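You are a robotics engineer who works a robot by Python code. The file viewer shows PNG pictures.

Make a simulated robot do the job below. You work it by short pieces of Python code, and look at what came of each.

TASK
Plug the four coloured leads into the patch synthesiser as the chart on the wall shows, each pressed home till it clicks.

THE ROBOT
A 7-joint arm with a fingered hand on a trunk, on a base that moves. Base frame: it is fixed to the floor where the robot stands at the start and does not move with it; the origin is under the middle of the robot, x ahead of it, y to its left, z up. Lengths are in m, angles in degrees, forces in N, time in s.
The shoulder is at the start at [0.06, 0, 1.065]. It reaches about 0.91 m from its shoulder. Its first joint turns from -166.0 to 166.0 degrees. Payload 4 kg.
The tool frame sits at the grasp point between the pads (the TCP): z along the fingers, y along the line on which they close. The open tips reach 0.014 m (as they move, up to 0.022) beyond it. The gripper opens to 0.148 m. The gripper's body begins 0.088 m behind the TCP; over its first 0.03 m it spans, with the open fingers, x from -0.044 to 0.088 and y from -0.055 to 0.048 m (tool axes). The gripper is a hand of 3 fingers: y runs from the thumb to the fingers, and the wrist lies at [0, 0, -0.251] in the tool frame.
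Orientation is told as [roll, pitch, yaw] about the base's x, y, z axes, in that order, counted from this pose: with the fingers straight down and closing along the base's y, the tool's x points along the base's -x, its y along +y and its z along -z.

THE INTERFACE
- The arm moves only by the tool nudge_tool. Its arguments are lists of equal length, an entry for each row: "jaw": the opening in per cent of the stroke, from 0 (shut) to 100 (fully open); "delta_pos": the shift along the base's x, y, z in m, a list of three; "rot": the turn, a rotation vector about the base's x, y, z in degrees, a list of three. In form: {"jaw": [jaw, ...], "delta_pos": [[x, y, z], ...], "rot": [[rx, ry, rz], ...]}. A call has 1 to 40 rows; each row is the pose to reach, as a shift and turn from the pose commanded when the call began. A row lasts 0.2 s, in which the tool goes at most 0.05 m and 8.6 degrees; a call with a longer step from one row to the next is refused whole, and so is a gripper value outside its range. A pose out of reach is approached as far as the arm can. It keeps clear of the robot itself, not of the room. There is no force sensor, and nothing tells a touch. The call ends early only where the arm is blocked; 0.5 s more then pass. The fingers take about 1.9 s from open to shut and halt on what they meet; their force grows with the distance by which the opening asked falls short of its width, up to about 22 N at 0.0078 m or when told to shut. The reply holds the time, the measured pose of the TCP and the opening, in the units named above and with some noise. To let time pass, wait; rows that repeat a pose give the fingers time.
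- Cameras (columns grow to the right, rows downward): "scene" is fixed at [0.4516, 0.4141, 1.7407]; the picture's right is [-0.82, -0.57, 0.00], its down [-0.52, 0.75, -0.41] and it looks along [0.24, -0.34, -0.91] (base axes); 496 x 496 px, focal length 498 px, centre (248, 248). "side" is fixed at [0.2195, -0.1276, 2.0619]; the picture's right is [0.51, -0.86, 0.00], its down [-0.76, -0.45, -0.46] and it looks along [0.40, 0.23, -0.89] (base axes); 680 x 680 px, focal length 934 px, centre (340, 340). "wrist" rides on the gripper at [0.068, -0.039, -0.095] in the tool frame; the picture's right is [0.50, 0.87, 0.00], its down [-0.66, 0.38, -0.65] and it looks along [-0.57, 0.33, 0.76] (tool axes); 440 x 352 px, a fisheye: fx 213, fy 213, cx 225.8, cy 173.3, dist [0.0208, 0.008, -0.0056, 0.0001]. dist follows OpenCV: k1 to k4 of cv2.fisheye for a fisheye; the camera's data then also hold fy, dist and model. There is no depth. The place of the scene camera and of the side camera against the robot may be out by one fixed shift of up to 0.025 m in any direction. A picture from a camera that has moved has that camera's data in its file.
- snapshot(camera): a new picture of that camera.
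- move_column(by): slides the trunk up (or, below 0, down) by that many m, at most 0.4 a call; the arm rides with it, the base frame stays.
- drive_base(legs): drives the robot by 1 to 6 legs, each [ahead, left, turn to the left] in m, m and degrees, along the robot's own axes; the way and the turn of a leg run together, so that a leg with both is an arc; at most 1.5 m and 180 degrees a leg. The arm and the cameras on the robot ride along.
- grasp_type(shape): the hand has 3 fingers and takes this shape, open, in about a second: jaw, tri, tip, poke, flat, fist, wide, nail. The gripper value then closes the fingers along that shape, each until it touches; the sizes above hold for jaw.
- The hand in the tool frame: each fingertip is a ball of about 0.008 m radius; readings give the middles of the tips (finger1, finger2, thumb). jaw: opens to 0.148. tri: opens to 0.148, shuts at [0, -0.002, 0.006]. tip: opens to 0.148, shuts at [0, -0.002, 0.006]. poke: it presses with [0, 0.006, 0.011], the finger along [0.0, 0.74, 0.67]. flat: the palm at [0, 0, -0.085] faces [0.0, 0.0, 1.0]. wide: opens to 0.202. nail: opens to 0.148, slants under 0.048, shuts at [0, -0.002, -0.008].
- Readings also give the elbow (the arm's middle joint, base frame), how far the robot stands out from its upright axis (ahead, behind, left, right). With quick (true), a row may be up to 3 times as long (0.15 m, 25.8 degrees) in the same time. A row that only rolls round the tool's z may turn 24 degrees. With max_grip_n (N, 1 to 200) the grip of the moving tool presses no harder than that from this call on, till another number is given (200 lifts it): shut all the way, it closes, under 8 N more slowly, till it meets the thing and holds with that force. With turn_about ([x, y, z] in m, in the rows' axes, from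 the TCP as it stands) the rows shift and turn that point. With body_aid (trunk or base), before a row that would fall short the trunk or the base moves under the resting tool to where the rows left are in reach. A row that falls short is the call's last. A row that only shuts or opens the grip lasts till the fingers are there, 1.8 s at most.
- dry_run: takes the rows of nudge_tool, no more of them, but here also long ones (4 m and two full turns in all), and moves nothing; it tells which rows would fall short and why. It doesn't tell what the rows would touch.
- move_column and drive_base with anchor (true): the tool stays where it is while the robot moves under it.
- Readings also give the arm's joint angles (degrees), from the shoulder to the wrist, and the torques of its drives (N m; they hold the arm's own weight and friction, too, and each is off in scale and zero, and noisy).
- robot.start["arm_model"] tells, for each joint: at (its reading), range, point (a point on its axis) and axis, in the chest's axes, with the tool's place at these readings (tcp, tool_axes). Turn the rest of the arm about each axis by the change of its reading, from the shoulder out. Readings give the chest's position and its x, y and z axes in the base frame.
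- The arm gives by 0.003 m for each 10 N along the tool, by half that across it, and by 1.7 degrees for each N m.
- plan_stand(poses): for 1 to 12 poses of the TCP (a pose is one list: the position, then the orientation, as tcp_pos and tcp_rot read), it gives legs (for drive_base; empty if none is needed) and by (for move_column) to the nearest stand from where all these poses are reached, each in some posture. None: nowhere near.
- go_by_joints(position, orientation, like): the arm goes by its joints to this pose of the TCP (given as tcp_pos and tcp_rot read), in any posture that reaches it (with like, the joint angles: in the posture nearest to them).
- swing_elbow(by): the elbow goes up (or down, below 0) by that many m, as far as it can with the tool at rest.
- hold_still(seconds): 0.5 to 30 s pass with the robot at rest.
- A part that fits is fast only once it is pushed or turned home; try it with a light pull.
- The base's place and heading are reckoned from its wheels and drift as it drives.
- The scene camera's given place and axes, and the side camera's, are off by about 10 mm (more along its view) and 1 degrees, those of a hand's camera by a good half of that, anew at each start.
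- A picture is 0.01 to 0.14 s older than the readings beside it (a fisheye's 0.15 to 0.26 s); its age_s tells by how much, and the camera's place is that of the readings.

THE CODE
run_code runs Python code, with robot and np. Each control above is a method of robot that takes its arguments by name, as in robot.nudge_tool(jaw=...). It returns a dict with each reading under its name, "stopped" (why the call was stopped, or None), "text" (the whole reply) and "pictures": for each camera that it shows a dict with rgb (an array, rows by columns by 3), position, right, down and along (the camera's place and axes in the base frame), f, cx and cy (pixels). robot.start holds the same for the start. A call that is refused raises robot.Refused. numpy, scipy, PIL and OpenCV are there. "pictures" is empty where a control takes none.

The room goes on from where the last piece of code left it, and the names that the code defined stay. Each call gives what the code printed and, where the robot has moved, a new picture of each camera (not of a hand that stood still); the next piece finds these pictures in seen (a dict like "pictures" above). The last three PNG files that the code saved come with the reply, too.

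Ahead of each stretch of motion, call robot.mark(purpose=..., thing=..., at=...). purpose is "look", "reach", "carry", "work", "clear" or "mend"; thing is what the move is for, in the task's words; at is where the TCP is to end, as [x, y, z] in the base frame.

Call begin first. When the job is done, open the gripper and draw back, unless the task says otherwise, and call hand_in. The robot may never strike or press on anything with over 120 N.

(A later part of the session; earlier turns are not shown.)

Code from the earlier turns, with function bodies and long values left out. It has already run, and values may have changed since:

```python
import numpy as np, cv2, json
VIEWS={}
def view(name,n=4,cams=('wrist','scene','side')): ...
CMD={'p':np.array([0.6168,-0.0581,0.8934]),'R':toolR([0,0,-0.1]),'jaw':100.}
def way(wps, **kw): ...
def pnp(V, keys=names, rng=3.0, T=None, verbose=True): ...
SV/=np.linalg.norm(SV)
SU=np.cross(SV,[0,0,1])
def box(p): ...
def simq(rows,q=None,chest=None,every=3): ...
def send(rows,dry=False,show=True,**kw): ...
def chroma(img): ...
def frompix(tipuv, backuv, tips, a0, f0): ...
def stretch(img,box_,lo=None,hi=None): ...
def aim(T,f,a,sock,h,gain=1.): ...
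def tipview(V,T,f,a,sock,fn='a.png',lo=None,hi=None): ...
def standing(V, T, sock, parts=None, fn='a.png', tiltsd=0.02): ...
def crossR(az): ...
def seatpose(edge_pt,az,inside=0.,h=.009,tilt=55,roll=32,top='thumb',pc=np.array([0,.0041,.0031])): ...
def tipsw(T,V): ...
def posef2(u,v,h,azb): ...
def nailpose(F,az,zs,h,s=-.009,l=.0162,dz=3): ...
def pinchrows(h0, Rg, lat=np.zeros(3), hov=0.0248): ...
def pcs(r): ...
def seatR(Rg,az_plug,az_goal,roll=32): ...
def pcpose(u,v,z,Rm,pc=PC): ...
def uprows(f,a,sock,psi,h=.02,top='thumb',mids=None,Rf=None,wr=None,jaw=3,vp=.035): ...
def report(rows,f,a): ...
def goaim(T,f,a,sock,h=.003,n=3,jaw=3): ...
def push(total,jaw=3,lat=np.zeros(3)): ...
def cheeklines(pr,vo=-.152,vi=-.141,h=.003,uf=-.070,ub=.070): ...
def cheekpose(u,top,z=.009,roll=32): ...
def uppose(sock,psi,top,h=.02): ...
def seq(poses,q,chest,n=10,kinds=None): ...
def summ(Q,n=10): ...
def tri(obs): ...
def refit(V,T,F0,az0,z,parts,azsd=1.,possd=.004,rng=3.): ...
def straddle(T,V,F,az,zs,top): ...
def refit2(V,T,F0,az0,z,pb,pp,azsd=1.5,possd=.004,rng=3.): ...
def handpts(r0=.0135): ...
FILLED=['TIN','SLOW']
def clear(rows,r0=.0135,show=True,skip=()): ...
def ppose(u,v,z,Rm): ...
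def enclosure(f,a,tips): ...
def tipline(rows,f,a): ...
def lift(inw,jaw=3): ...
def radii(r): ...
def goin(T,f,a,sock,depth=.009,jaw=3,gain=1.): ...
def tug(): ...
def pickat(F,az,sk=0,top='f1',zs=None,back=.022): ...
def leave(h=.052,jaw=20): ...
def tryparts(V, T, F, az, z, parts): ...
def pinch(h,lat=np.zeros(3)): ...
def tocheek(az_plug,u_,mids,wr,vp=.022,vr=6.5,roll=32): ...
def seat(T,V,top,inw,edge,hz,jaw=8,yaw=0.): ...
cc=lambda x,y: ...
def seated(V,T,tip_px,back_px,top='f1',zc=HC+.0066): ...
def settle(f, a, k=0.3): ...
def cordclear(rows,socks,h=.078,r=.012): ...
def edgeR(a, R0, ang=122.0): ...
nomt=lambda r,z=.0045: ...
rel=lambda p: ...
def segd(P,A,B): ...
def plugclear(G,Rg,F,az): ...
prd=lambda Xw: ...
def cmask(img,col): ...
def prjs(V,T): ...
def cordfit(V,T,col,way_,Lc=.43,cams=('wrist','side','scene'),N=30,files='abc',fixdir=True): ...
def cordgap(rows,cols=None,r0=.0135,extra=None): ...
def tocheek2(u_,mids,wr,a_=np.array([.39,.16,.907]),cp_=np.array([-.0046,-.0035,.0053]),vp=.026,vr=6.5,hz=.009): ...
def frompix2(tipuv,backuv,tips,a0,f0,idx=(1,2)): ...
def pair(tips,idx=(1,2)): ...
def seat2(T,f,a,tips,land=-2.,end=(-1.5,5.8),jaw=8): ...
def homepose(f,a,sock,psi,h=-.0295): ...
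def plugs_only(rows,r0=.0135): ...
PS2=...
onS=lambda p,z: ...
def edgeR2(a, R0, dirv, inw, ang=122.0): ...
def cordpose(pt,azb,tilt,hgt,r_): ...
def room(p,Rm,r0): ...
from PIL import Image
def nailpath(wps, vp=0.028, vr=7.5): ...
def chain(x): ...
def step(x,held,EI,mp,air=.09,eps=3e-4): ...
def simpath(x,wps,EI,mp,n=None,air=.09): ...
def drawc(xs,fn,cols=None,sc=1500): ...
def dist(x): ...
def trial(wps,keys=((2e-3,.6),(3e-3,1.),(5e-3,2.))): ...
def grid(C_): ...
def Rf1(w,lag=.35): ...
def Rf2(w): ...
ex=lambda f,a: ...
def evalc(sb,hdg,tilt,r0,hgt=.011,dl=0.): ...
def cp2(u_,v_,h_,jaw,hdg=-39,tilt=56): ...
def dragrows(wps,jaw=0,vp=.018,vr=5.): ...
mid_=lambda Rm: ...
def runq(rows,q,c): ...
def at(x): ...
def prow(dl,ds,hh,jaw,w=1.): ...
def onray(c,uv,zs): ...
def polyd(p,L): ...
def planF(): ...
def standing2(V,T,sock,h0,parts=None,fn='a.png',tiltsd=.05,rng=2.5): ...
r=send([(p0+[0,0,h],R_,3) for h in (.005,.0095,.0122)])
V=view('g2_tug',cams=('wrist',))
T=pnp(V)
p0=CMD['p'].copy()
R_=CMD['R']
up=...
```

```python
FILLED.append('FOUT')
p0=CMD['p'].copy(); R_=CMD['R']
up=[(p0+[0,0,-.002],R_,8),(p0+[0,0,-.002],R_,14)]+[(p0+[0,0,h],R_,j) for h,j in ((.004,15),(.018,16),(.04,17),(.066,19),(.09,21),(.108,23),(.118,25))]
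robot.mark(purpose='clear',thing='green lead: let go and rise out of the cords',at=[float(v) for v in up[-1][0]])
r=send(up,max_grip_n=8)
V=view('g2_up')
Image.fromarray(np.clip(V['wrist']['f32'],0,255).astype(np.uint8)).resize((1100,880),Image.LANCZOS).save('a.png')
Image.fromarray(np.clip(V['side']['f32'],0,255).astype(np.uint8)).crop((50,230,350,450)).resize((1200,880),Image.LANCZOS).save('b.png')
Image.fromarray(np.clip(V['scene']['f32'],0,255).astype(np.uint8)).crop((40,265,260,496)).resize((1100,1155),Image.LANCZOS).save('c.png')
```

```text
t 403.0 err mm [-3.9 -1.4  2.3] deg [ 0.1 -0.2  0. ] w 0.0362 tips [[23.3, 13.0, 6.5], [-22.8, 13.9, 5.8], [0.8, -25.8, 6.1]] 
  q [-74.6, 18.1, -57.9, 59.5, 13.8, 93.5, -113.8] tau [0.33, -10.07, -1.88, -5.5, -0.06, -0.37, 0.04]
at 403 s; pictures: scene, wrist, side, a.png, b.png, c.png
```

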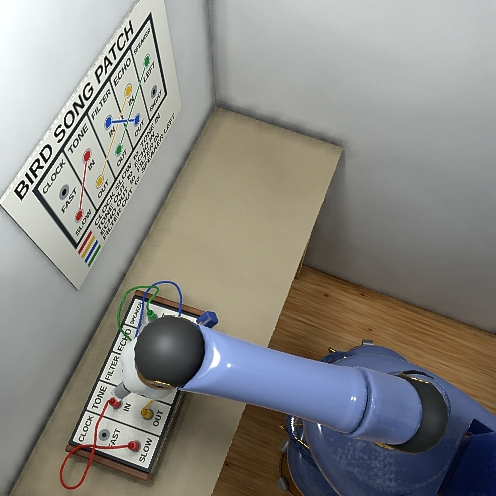

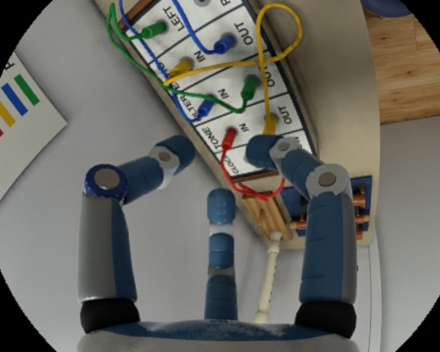

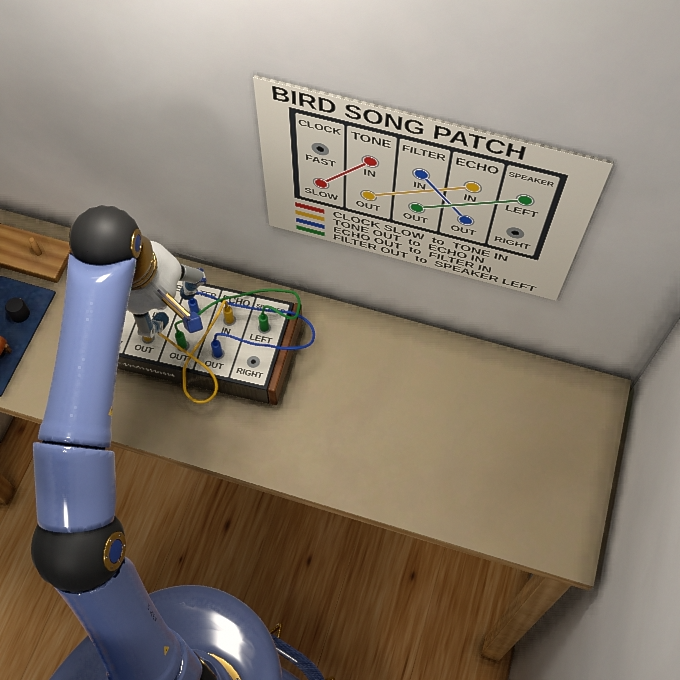

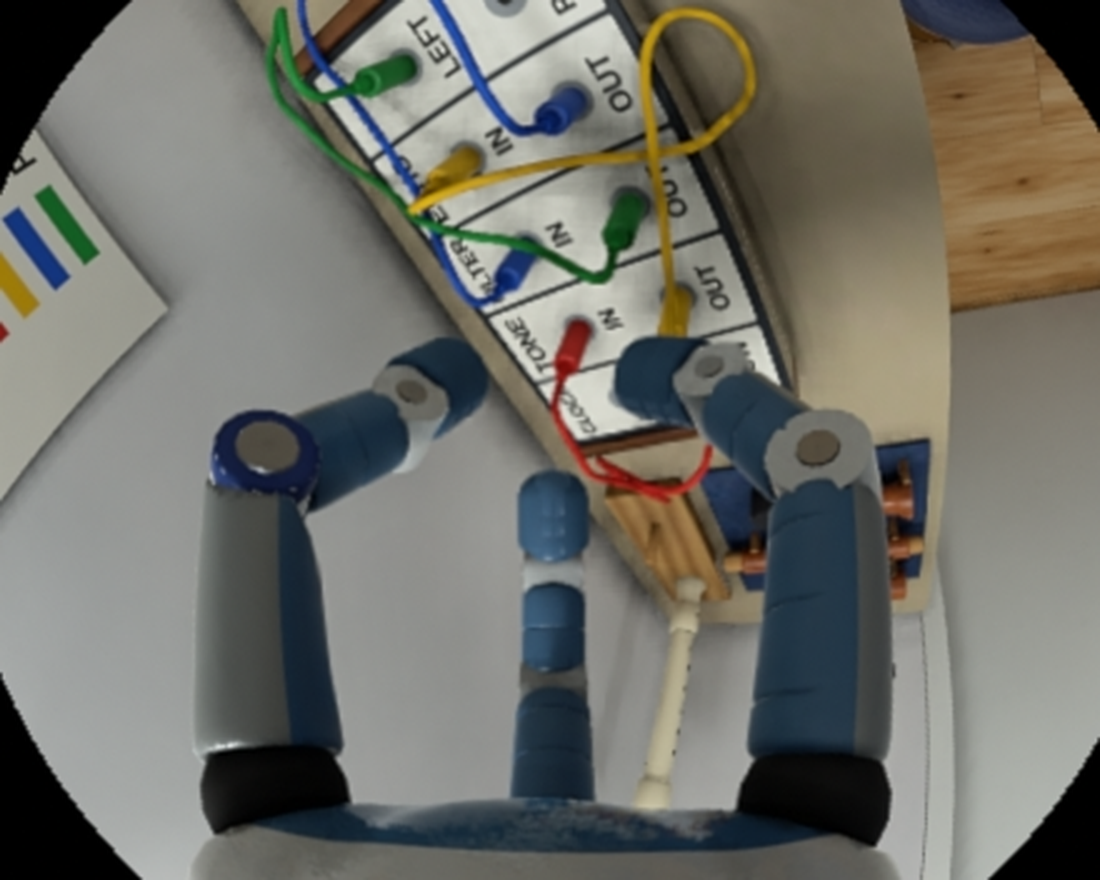

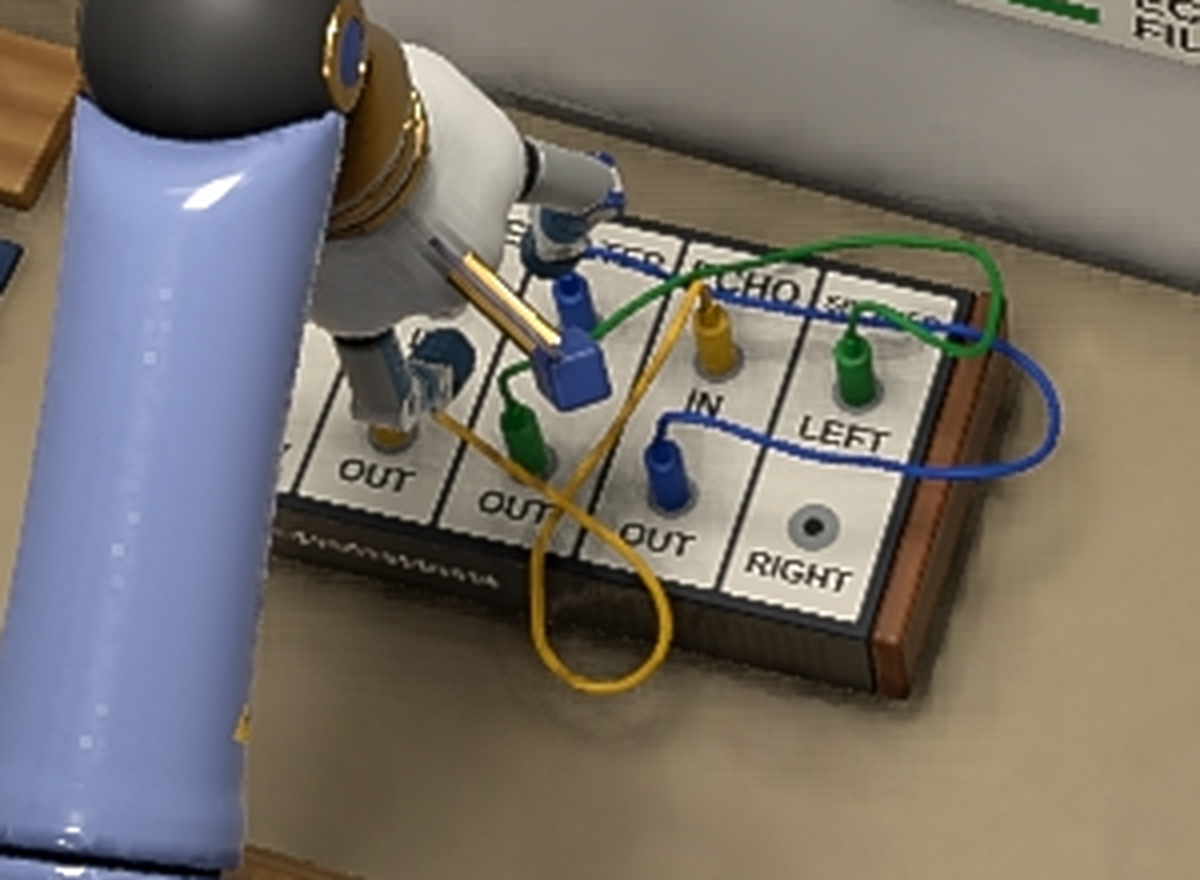

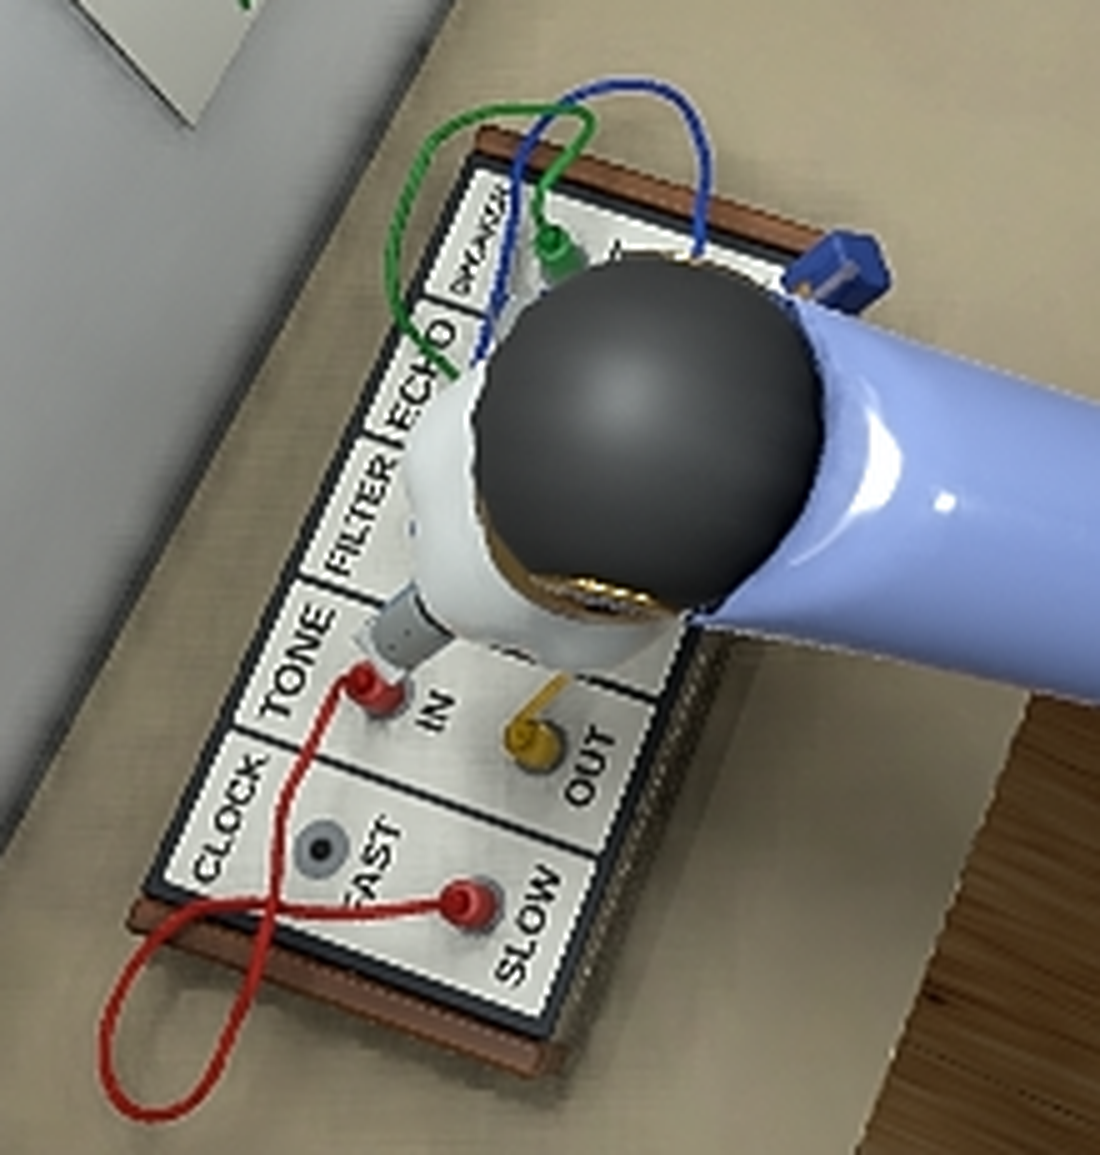

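```python
p0=CMD['p'].copy(); R_=CMD['R']
Z_=np.array([0,0,1.])
rows=way([(p0+Z_*.04-SU*.025+SV*.012,R_,42),(p0+Z_*.075-SU*.10+SV*.06,R_,74),(p0+Z_*.085-SU*.18+SV*.11,R_,100)])
print(len(rows)); clear(rows,.08); simq(rows)
d=send(rows,dry=True)
if 'every row is in reach' in d['text']:
    robot.mark(purpose='clear',thing='patch synthesiser: draw back, all leads plugged',at=[float(v) for v in rows[-1][0]])
    r=send(rows)
    V=view('final',n=8)
    Image.fromarray(np.clip(V['wrist']['f32'],0,255).astype(np.uint8)).resize((1100,880),Image.LANCZOS).save('a.png')
    Image.fromarray(np.clip(V['side']['f32'],0,255).astype(np.uint8)).crop((50,230,350,450)).resize((1200,880),Image.LANCZOS).save('b.png')
    Image.fromarray(np.clip(V['scene']['f32'],0,255).astype(np.uint8)).crop((40,265,260,496)).resize((1100,1155),Image.LANCZOS).save('c.png')
```

```text
10
1:FOUT/f10 108 | 2:FOUT/f10 128 | 3:SLOW/f20 148 | 4:SLOW/f20 160 | 5:SLOW/f20 172 | 6:SLOW/f20 186 | 7:FOUT/th0 200 | 8:FOUT/th0 216 | 9:TOUT/th0 228 | 10:TOUT/th0 233
1 [ -73.   19.  -58.   56.   15.   96. -114.] 0.0
4 [ -77.   18.  -58.   47.   13.  106. -109.] 0.0
7 [-95.  12. -57.  49.   4. 110. -96.] 0.0
10 [-109.    8.  -54.   51.   -4.  112.  -83.] 0.0
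every row is in reach
t 405.4 err mm [-3.3 -0.1  0.9] deg [ 0.1 -0.2  0. ] w 0.1159 tips [[58.8, 34.8, 7.1], [-59.8, 34.6, 6.3], [0.5, -69.2, 6.6]] 
  q [-109.7, 8.0, -53.7, 51.0, -5.0, 111.8, -82.3] tau [0.3, -6.34, -0.95, -4.97, -0.21, -0.15, 0.01]
at 406 s; pictures: scene, wrist, side, a.png, b.png, c.png
```

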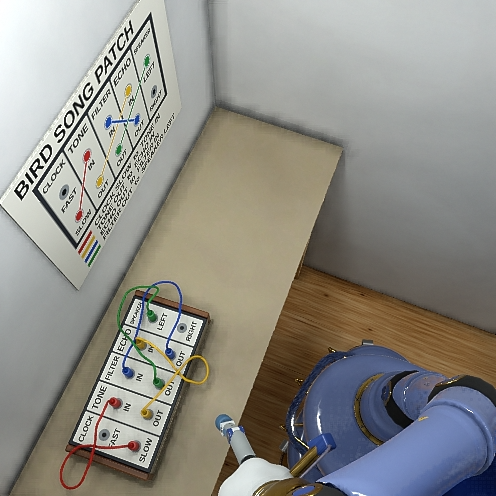

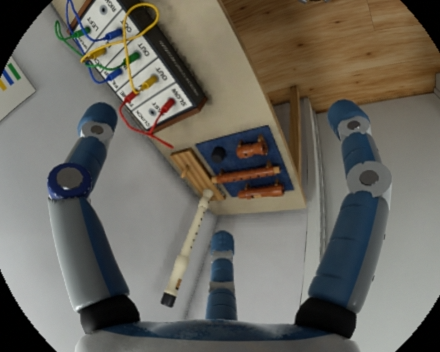

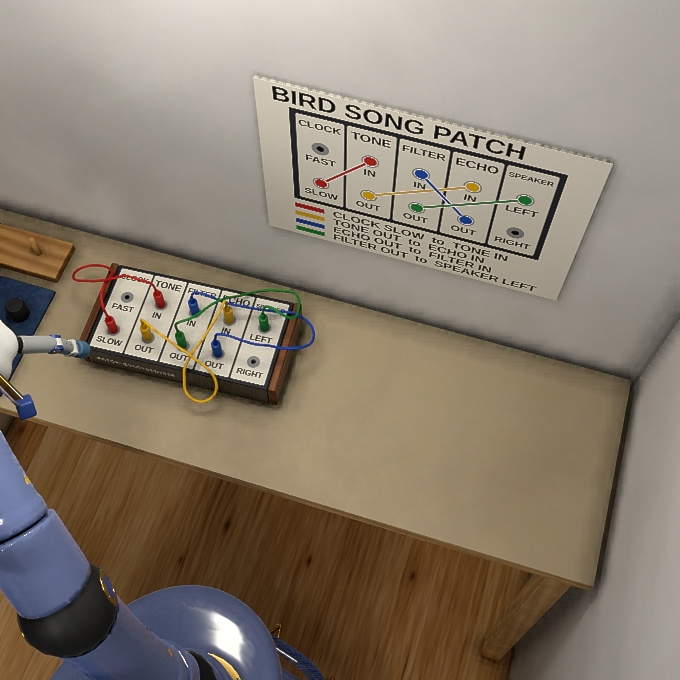

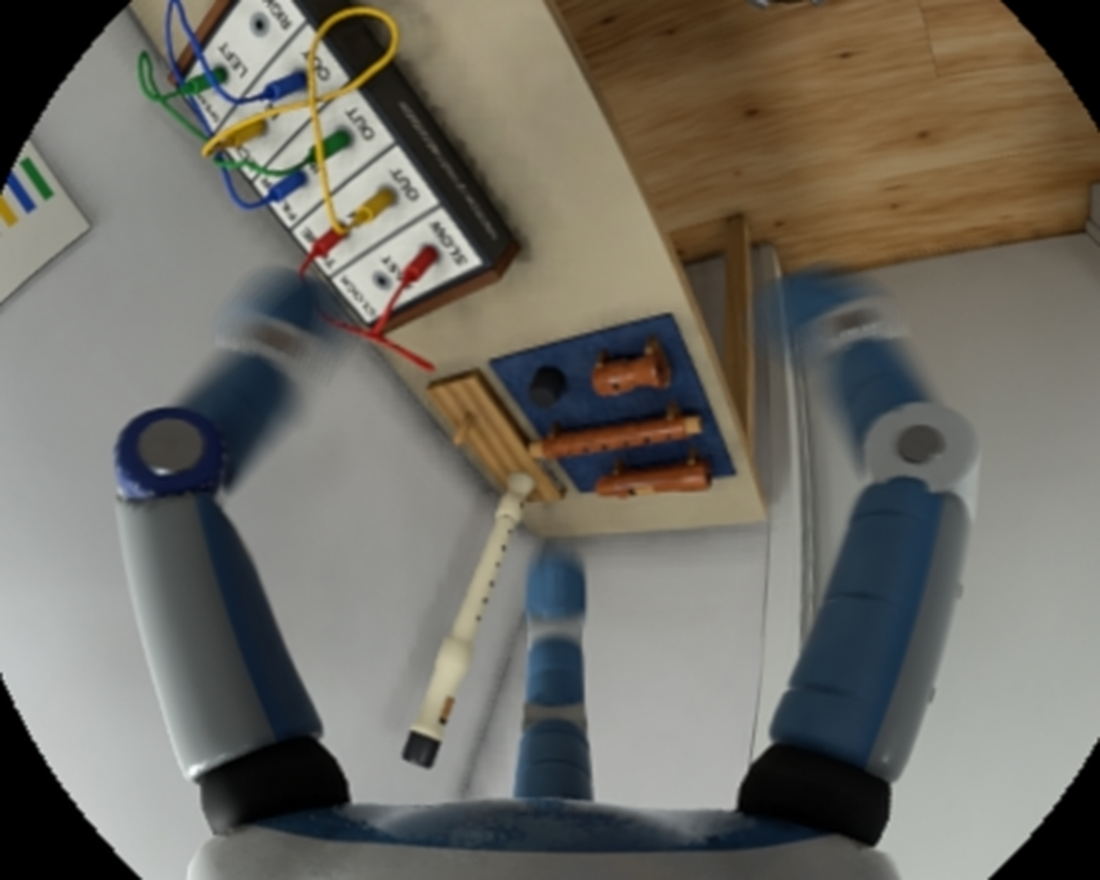

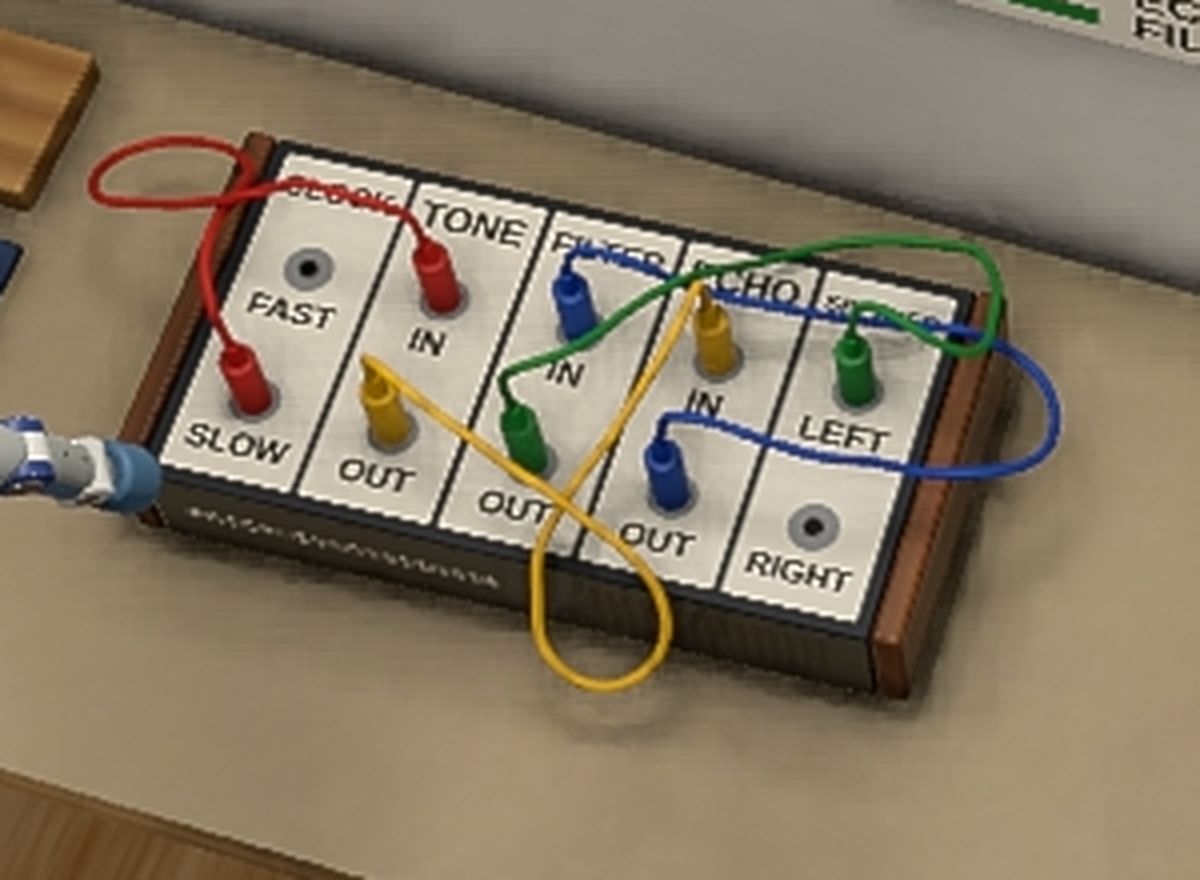

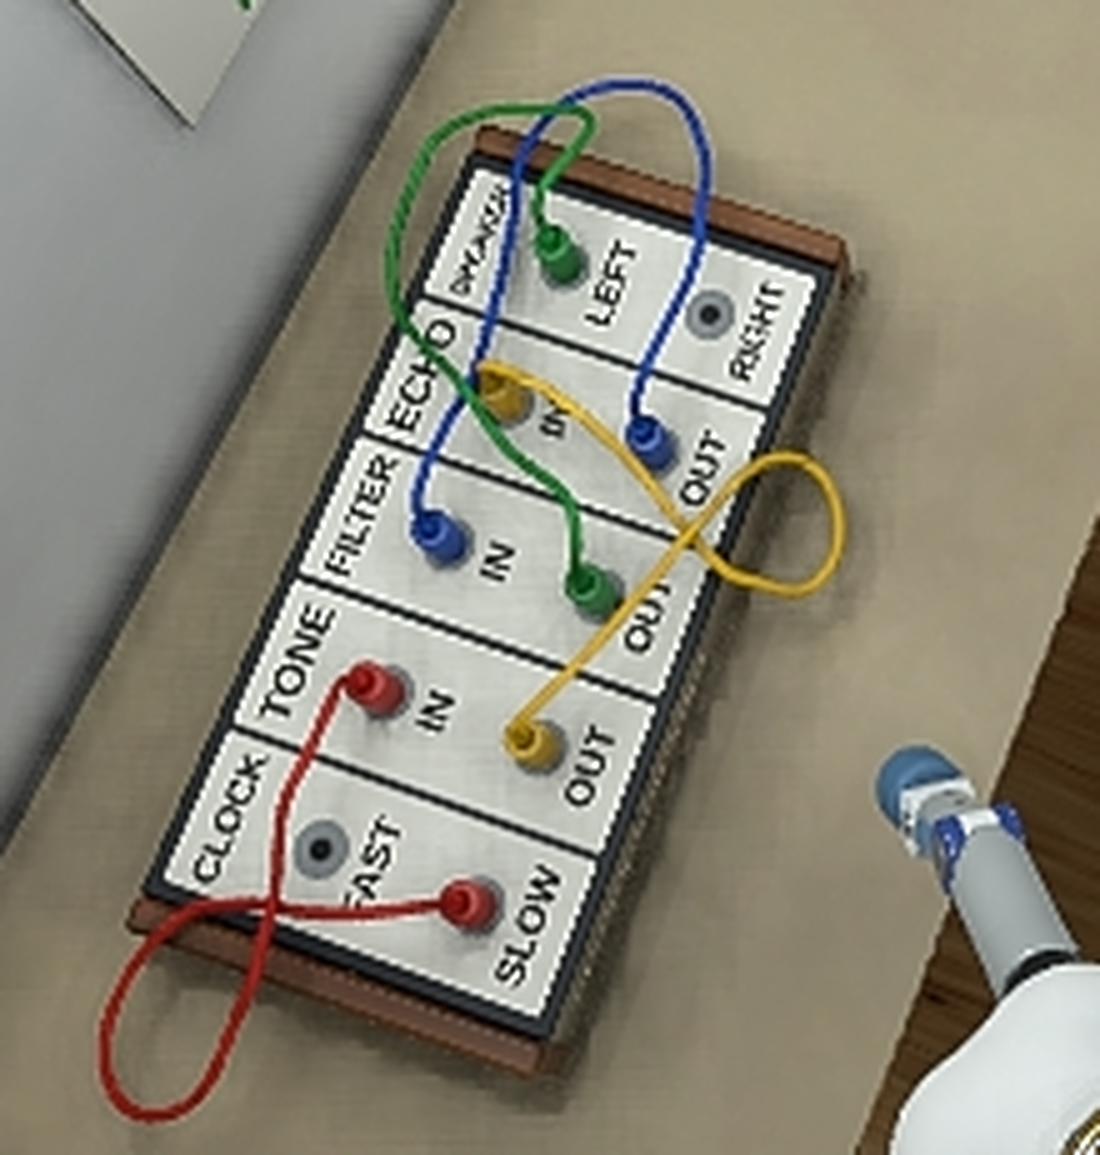

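```python
Vv=VIEWS['g2_up']; Tt=pnp(Vv,rng=4)
Vp=VIEWS['g2_push']; Tp=pnp(Vp)
tiles=[]
for nm,Vx,Tx,socks in (('up',Vv,Tt,['FOUT','FIN','TIN','EOUT','EIN','LEFT']),('push',Vp,Tp,['SLOW','TOUT'])):
    for s in socks:
        try:
            standing(Vx,Tx,s,parts=[('side','Rb',-1,-.030,-.004,6),('side','Rb',1,-.030,-.004,6),('front',[-50,-25,0,25,50])],fn='t.png')
            tiles.append(Image.open('t.png').convert('RGB').resize((300,400)))
        except Exception as e: print(s,e)
im=Image.new('RGB',(1200,800))
for i,t in enumerate(tiles): im.paste(t,(300*(i%4),400*(i//4)))
im.save('a.png')
F=view('final2',n=4)
A=robot.start['pictures']['side']['rgb']; B=np.clip(F['side']['f32'],0,255).astype(np.uint8)
Image.fromarray(np.hstack([A,B])).save('b.png')
Image.fromarray(np.clip(F['wrist']['f32'],0,255).astype(np.uint8)).resize((1100,880),Image.LANCZOS).save('c.png')
```

```text
pnp ['TIN', 'EIN', 'LEFT', 'TOUT', 'FOUT', 'EOUT'] shift mm [ 0.1 -2.4  1. ] deg [-0.04  0.01 -0.03] cost 2.8
pnp ['EIN', 'LEFT', 'SLOW', 'TOUT', 'EOUT', 'RIGHT'] shift mm [-0.5 -2.2  0.3] deg [-0.14  0.01 -0.08] cost 1.6
FOUT barrel front over panel mm 1.0 side [-0.1  0.3] axis [-0.008 -0.008 -1.   ] cost 5.4
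FIN barrel front over panel mm 3.3 side [0.  0.2] axis [-0.009 -0.003 -1.   ] cost 20.8
TIN barrel front over panel mm 1.4 side [0.1 0.1] axis [-0.002 -0.008 -1.   ] cost 11.9
EOUT barrel front over panel mm -0.2 side [0.  0.2] axis [-0.009 -0.007 -1.   ] cost 5.7
EIN barrel front over panel mm 1.3 side [-0.4  0.5] axis [ 0.011  0.    -1.   ] cost 26.2
LEFT barrel front over panel mm 0.9 side [0.1 0.2] axis [-0.009 -0.004 -1.   ] cost 7.8
SLOW barrel front over panel mm 1.0 side [-0.1  0. ] axis [ 0.003  0.    -1.   ] cost 4.3
TOUT barrel front over panel mm 1.3 side [-0.3 -0.1] axis [ 0.008  0.008 -1.   ] cost 9.2
at 406 s; pictures: a.png, b.png, c.png
```

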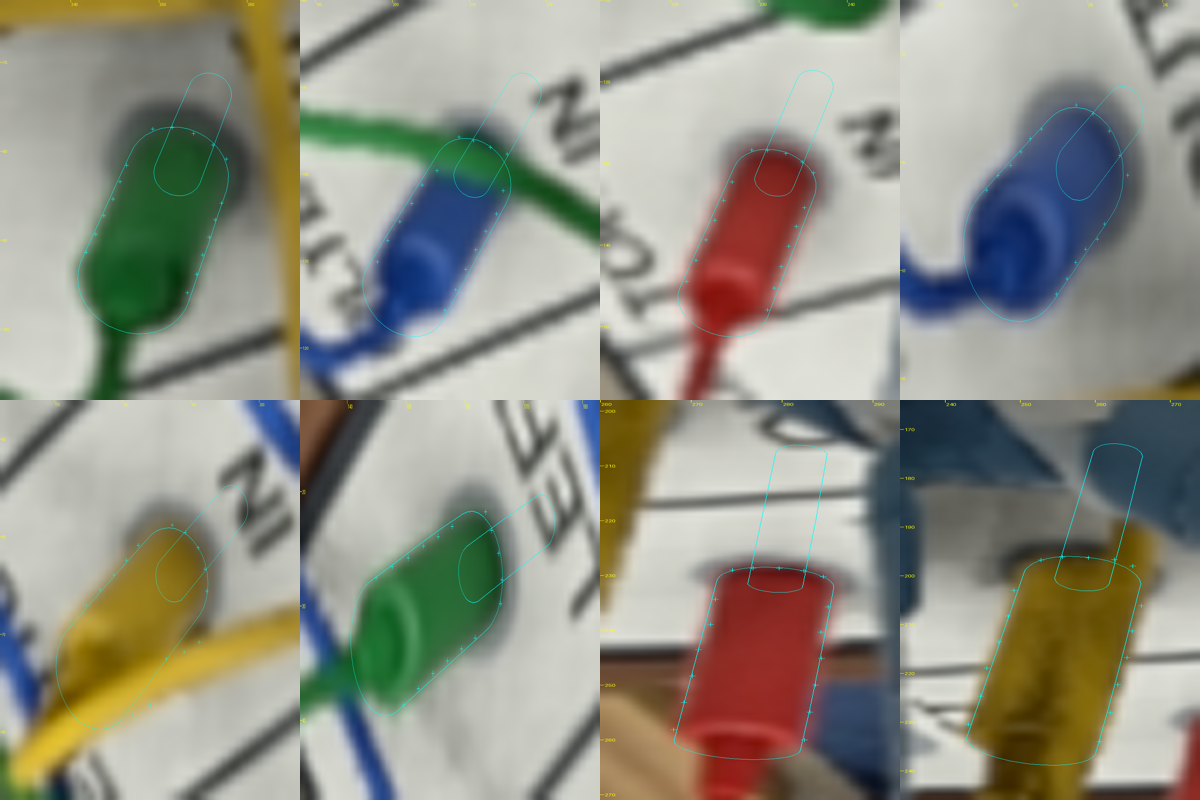

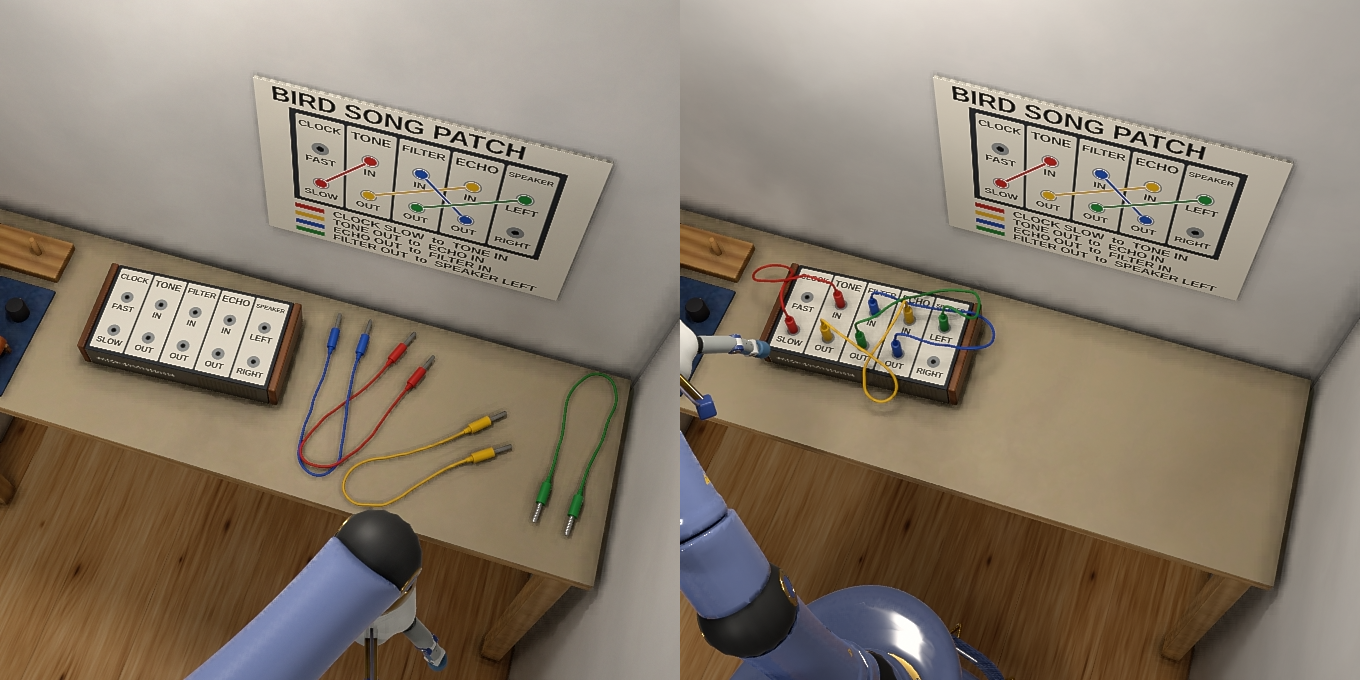

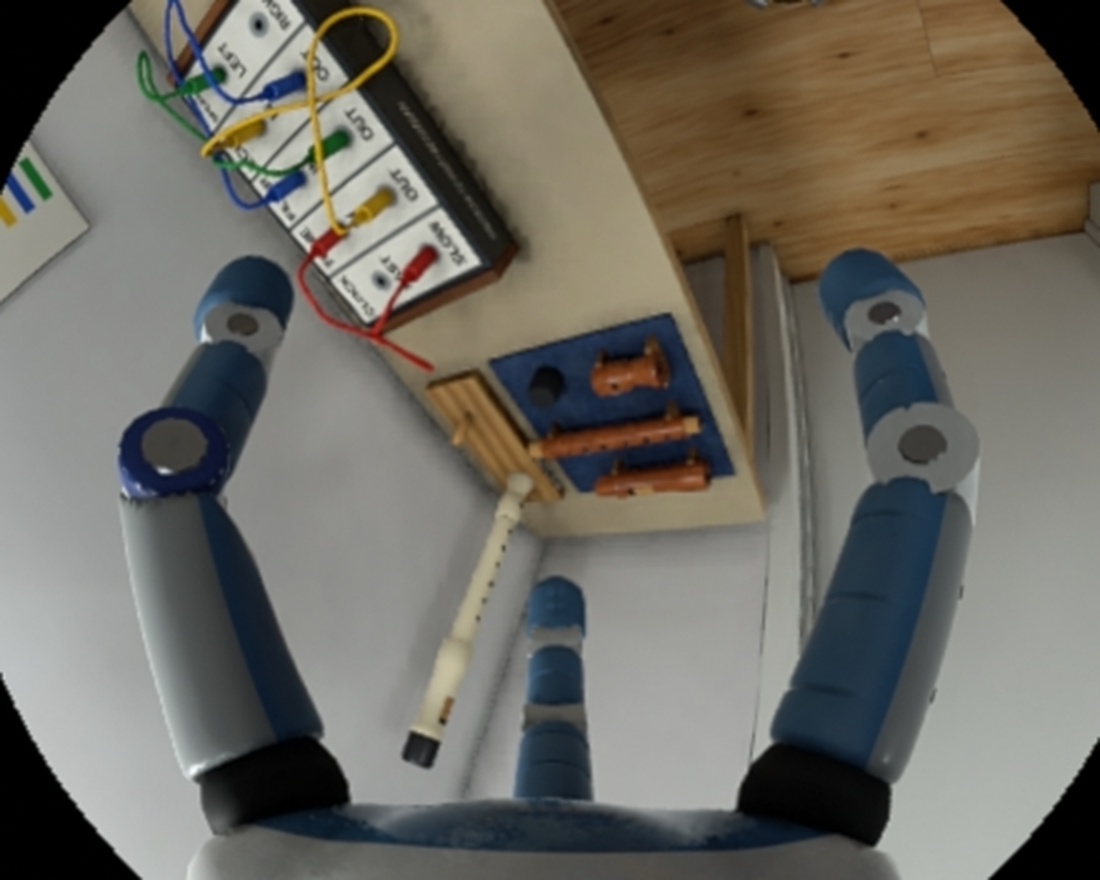

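```python
print(list(VIEWS)[-60:])
for s in ['FIN','TIN','EOUT','FOUT','LEFT']:
    standing(Vv,Tt,s,parts=[('side','Rb',-1,-.030,-.012,5),('side','Rb',1,-.030,-.012,5),('back',[-100,-115,-130,100,115,130])],fn=None)
ks=[k for k in VIEWS if 'side' in VIEWS[k]][-24:]
im=Image.new('RGB',(6*220,4*260))
from PIL import ImageDraw
for i,k in enumerate(ks):
    t=Image.fromarray(np.clip(VIEWS[k]['side']['f32'],0,255).astype(np.uint8)).crop((183,293,205,319)).resize((220,260),Image.BICUBIC)
    d=ImageDraw.Draw(t); d.text((3,3),k,fill=(255,0,0)); d.line((0,90,220,90),fill=(0,255,255))
    im.paste(t,(220*(i%6),260*(i//6)))
im.save('a.png')
```

```text
['v100', 'v101', 'v102', 'v103', 'v104', 'v105', 'v106', 'v107', 'v108', 'v109', 'v110', 'v111', 'v112', 'v113', 'v114', 'v115', 'v116', 'v117', 'v118', 'g_start', 'g1_hover', 'g1_low', 'g1_up', 'g1_c1', 'g1_c2', 'g1_c3', 'g1_down', 'g1_hov2', 'g1_pinch', 'g1_cheek', 'g1_seat', 'g1_lift', 'g1_over', 'g1_aim', 'g1_in', 'g1_home', 'g1_tug', 'g1_left', 'g2_hov', 'g2_cord', 'g2_drag', 'g2_open', 'g2_hov2', 'g2_pinch', 'g2_cheek', 'g2_land', 'g2_seat', 'g2_lift', 'g2_high', 'g2_over', 'g2_aim', 'g2_in', 'g2_regrip', 'g2_regrip2', 'g2_regrip3', 'g2_push', 'g2_tug', 'g2_up', 'final', 'final2']
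FIN barrel front over panel mm -0.8 side [0.1 0. ] axis [-0.007 -0.014 -1.   ] cost 14.9
TIN barrel front over panel mm -0.9 side [0.1 0. ] axis [-0.    -0.016 -1.   ] cost 16.6
EOUT barrel front over panel mm -0.4 side [ 0.2 -0. ] axis [-0.011 -0.021 -1.   ] cost 9.8
FOUT barrel front over panel mm -0.3 side [-0.1  0.2] axis [-0.007 -0.015 -1.   ] cost 8.8
LEFT barrel front over panel mm 3.7 side [0.1 1.3] axis [-0.002  0.049 -0.999] cost 34.7
at 406 s; pictures: a.png
```

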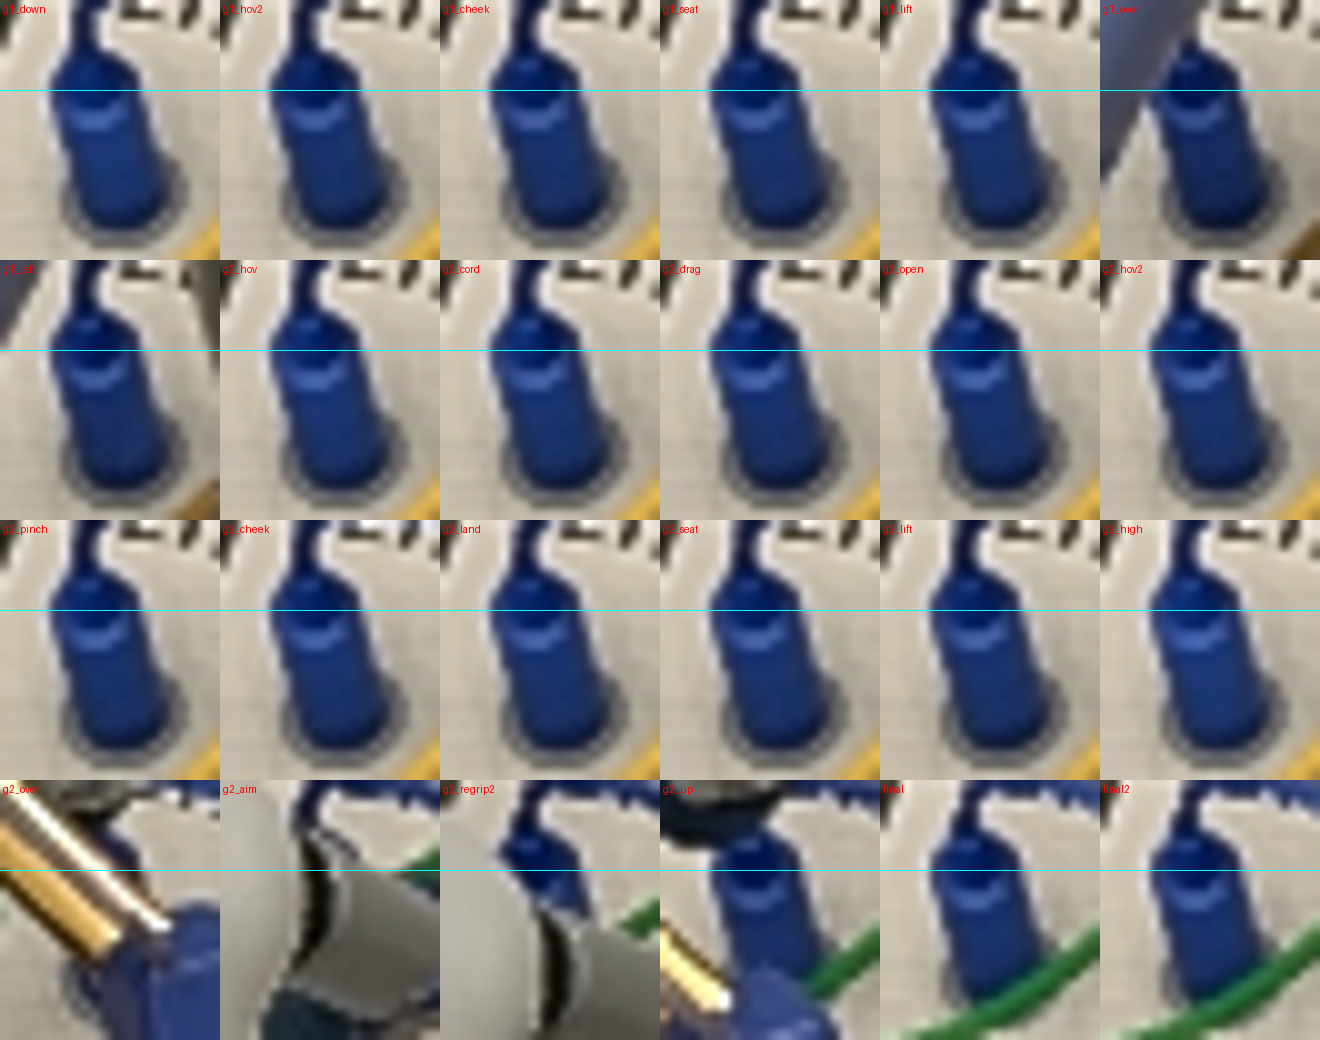

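```python
ks=['g1_left','g2_hov','g2_drag','g2_seat','g2_high','final2']
im=Image.new('RGB',(6*220,2*260))
for i,k in enumerate(ks):
    for j,(c,bx) in enumerate((('side',(254,310,276,336)),('scene',(141,304,163,330)))):
        if c not in VIEWS[k]: continue
        t=Image.fromarray(np.clip(VIEWS[k][c]['f32'],0,255).astype(np.uint8)).crop(bx).resize((220,260),Image.BICUBIC)
        d=ImageDraw.Draw(t); d.text((3,3),k,fill=(255,0,0)); d.line((0,90,220,90),fill=(0,255,255))
        im.paste(t,(220*i,260*j))
im.save('a.png')
standing(Vp,Tp,'LEFT',parts=[('side','Rb',-1,-.014,-.003,4),('side','Rb',1,-.018,-.003,4),('front',[-50,-25,0,25,50])],fn='b.png')
```

```text
LEFT barrel front over panel mm 0.7 side [0.1 0.2] axis [-0.006 -0.    -1.   ] cost 2.6
at 406 s; pictures: a.png, b.png
```

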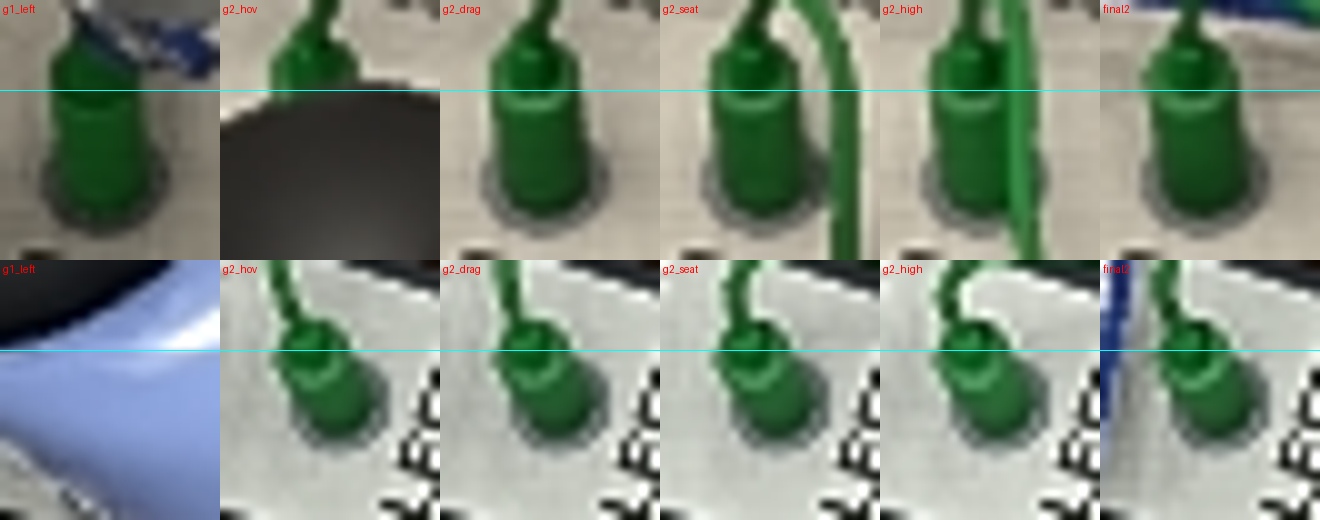

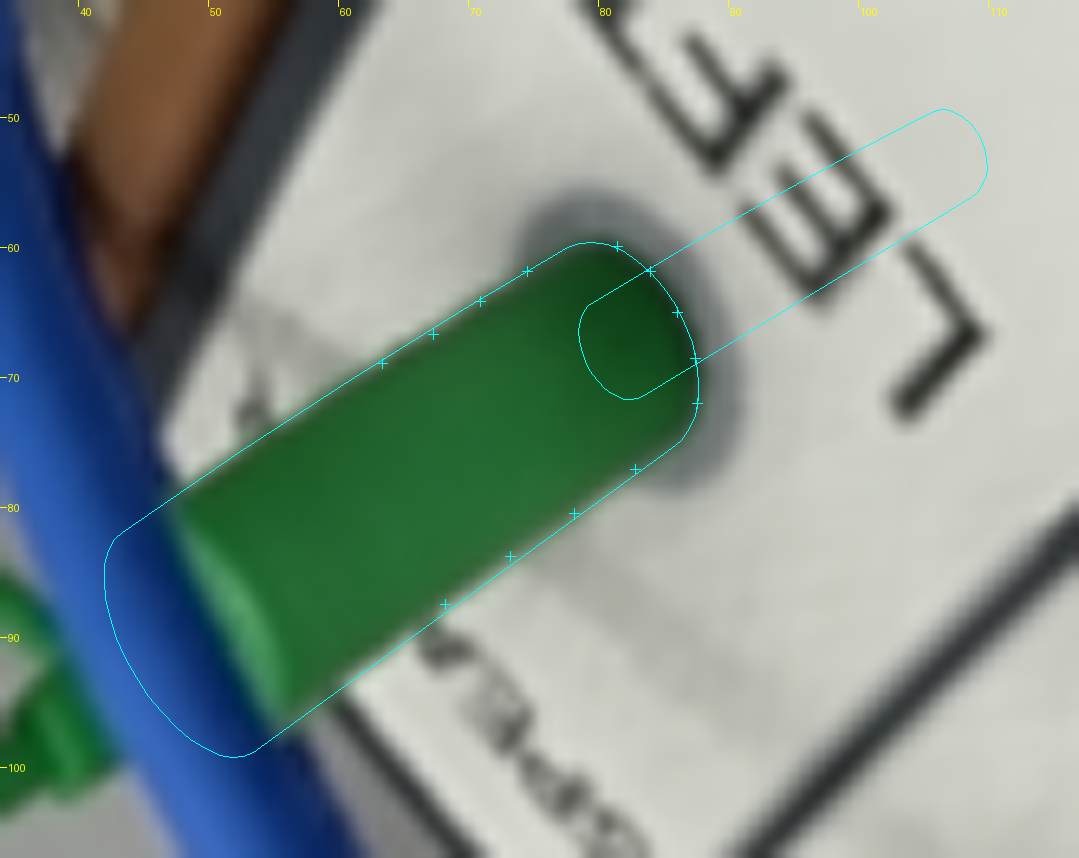

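Request:
hand_in()

```text
Handed in.
```

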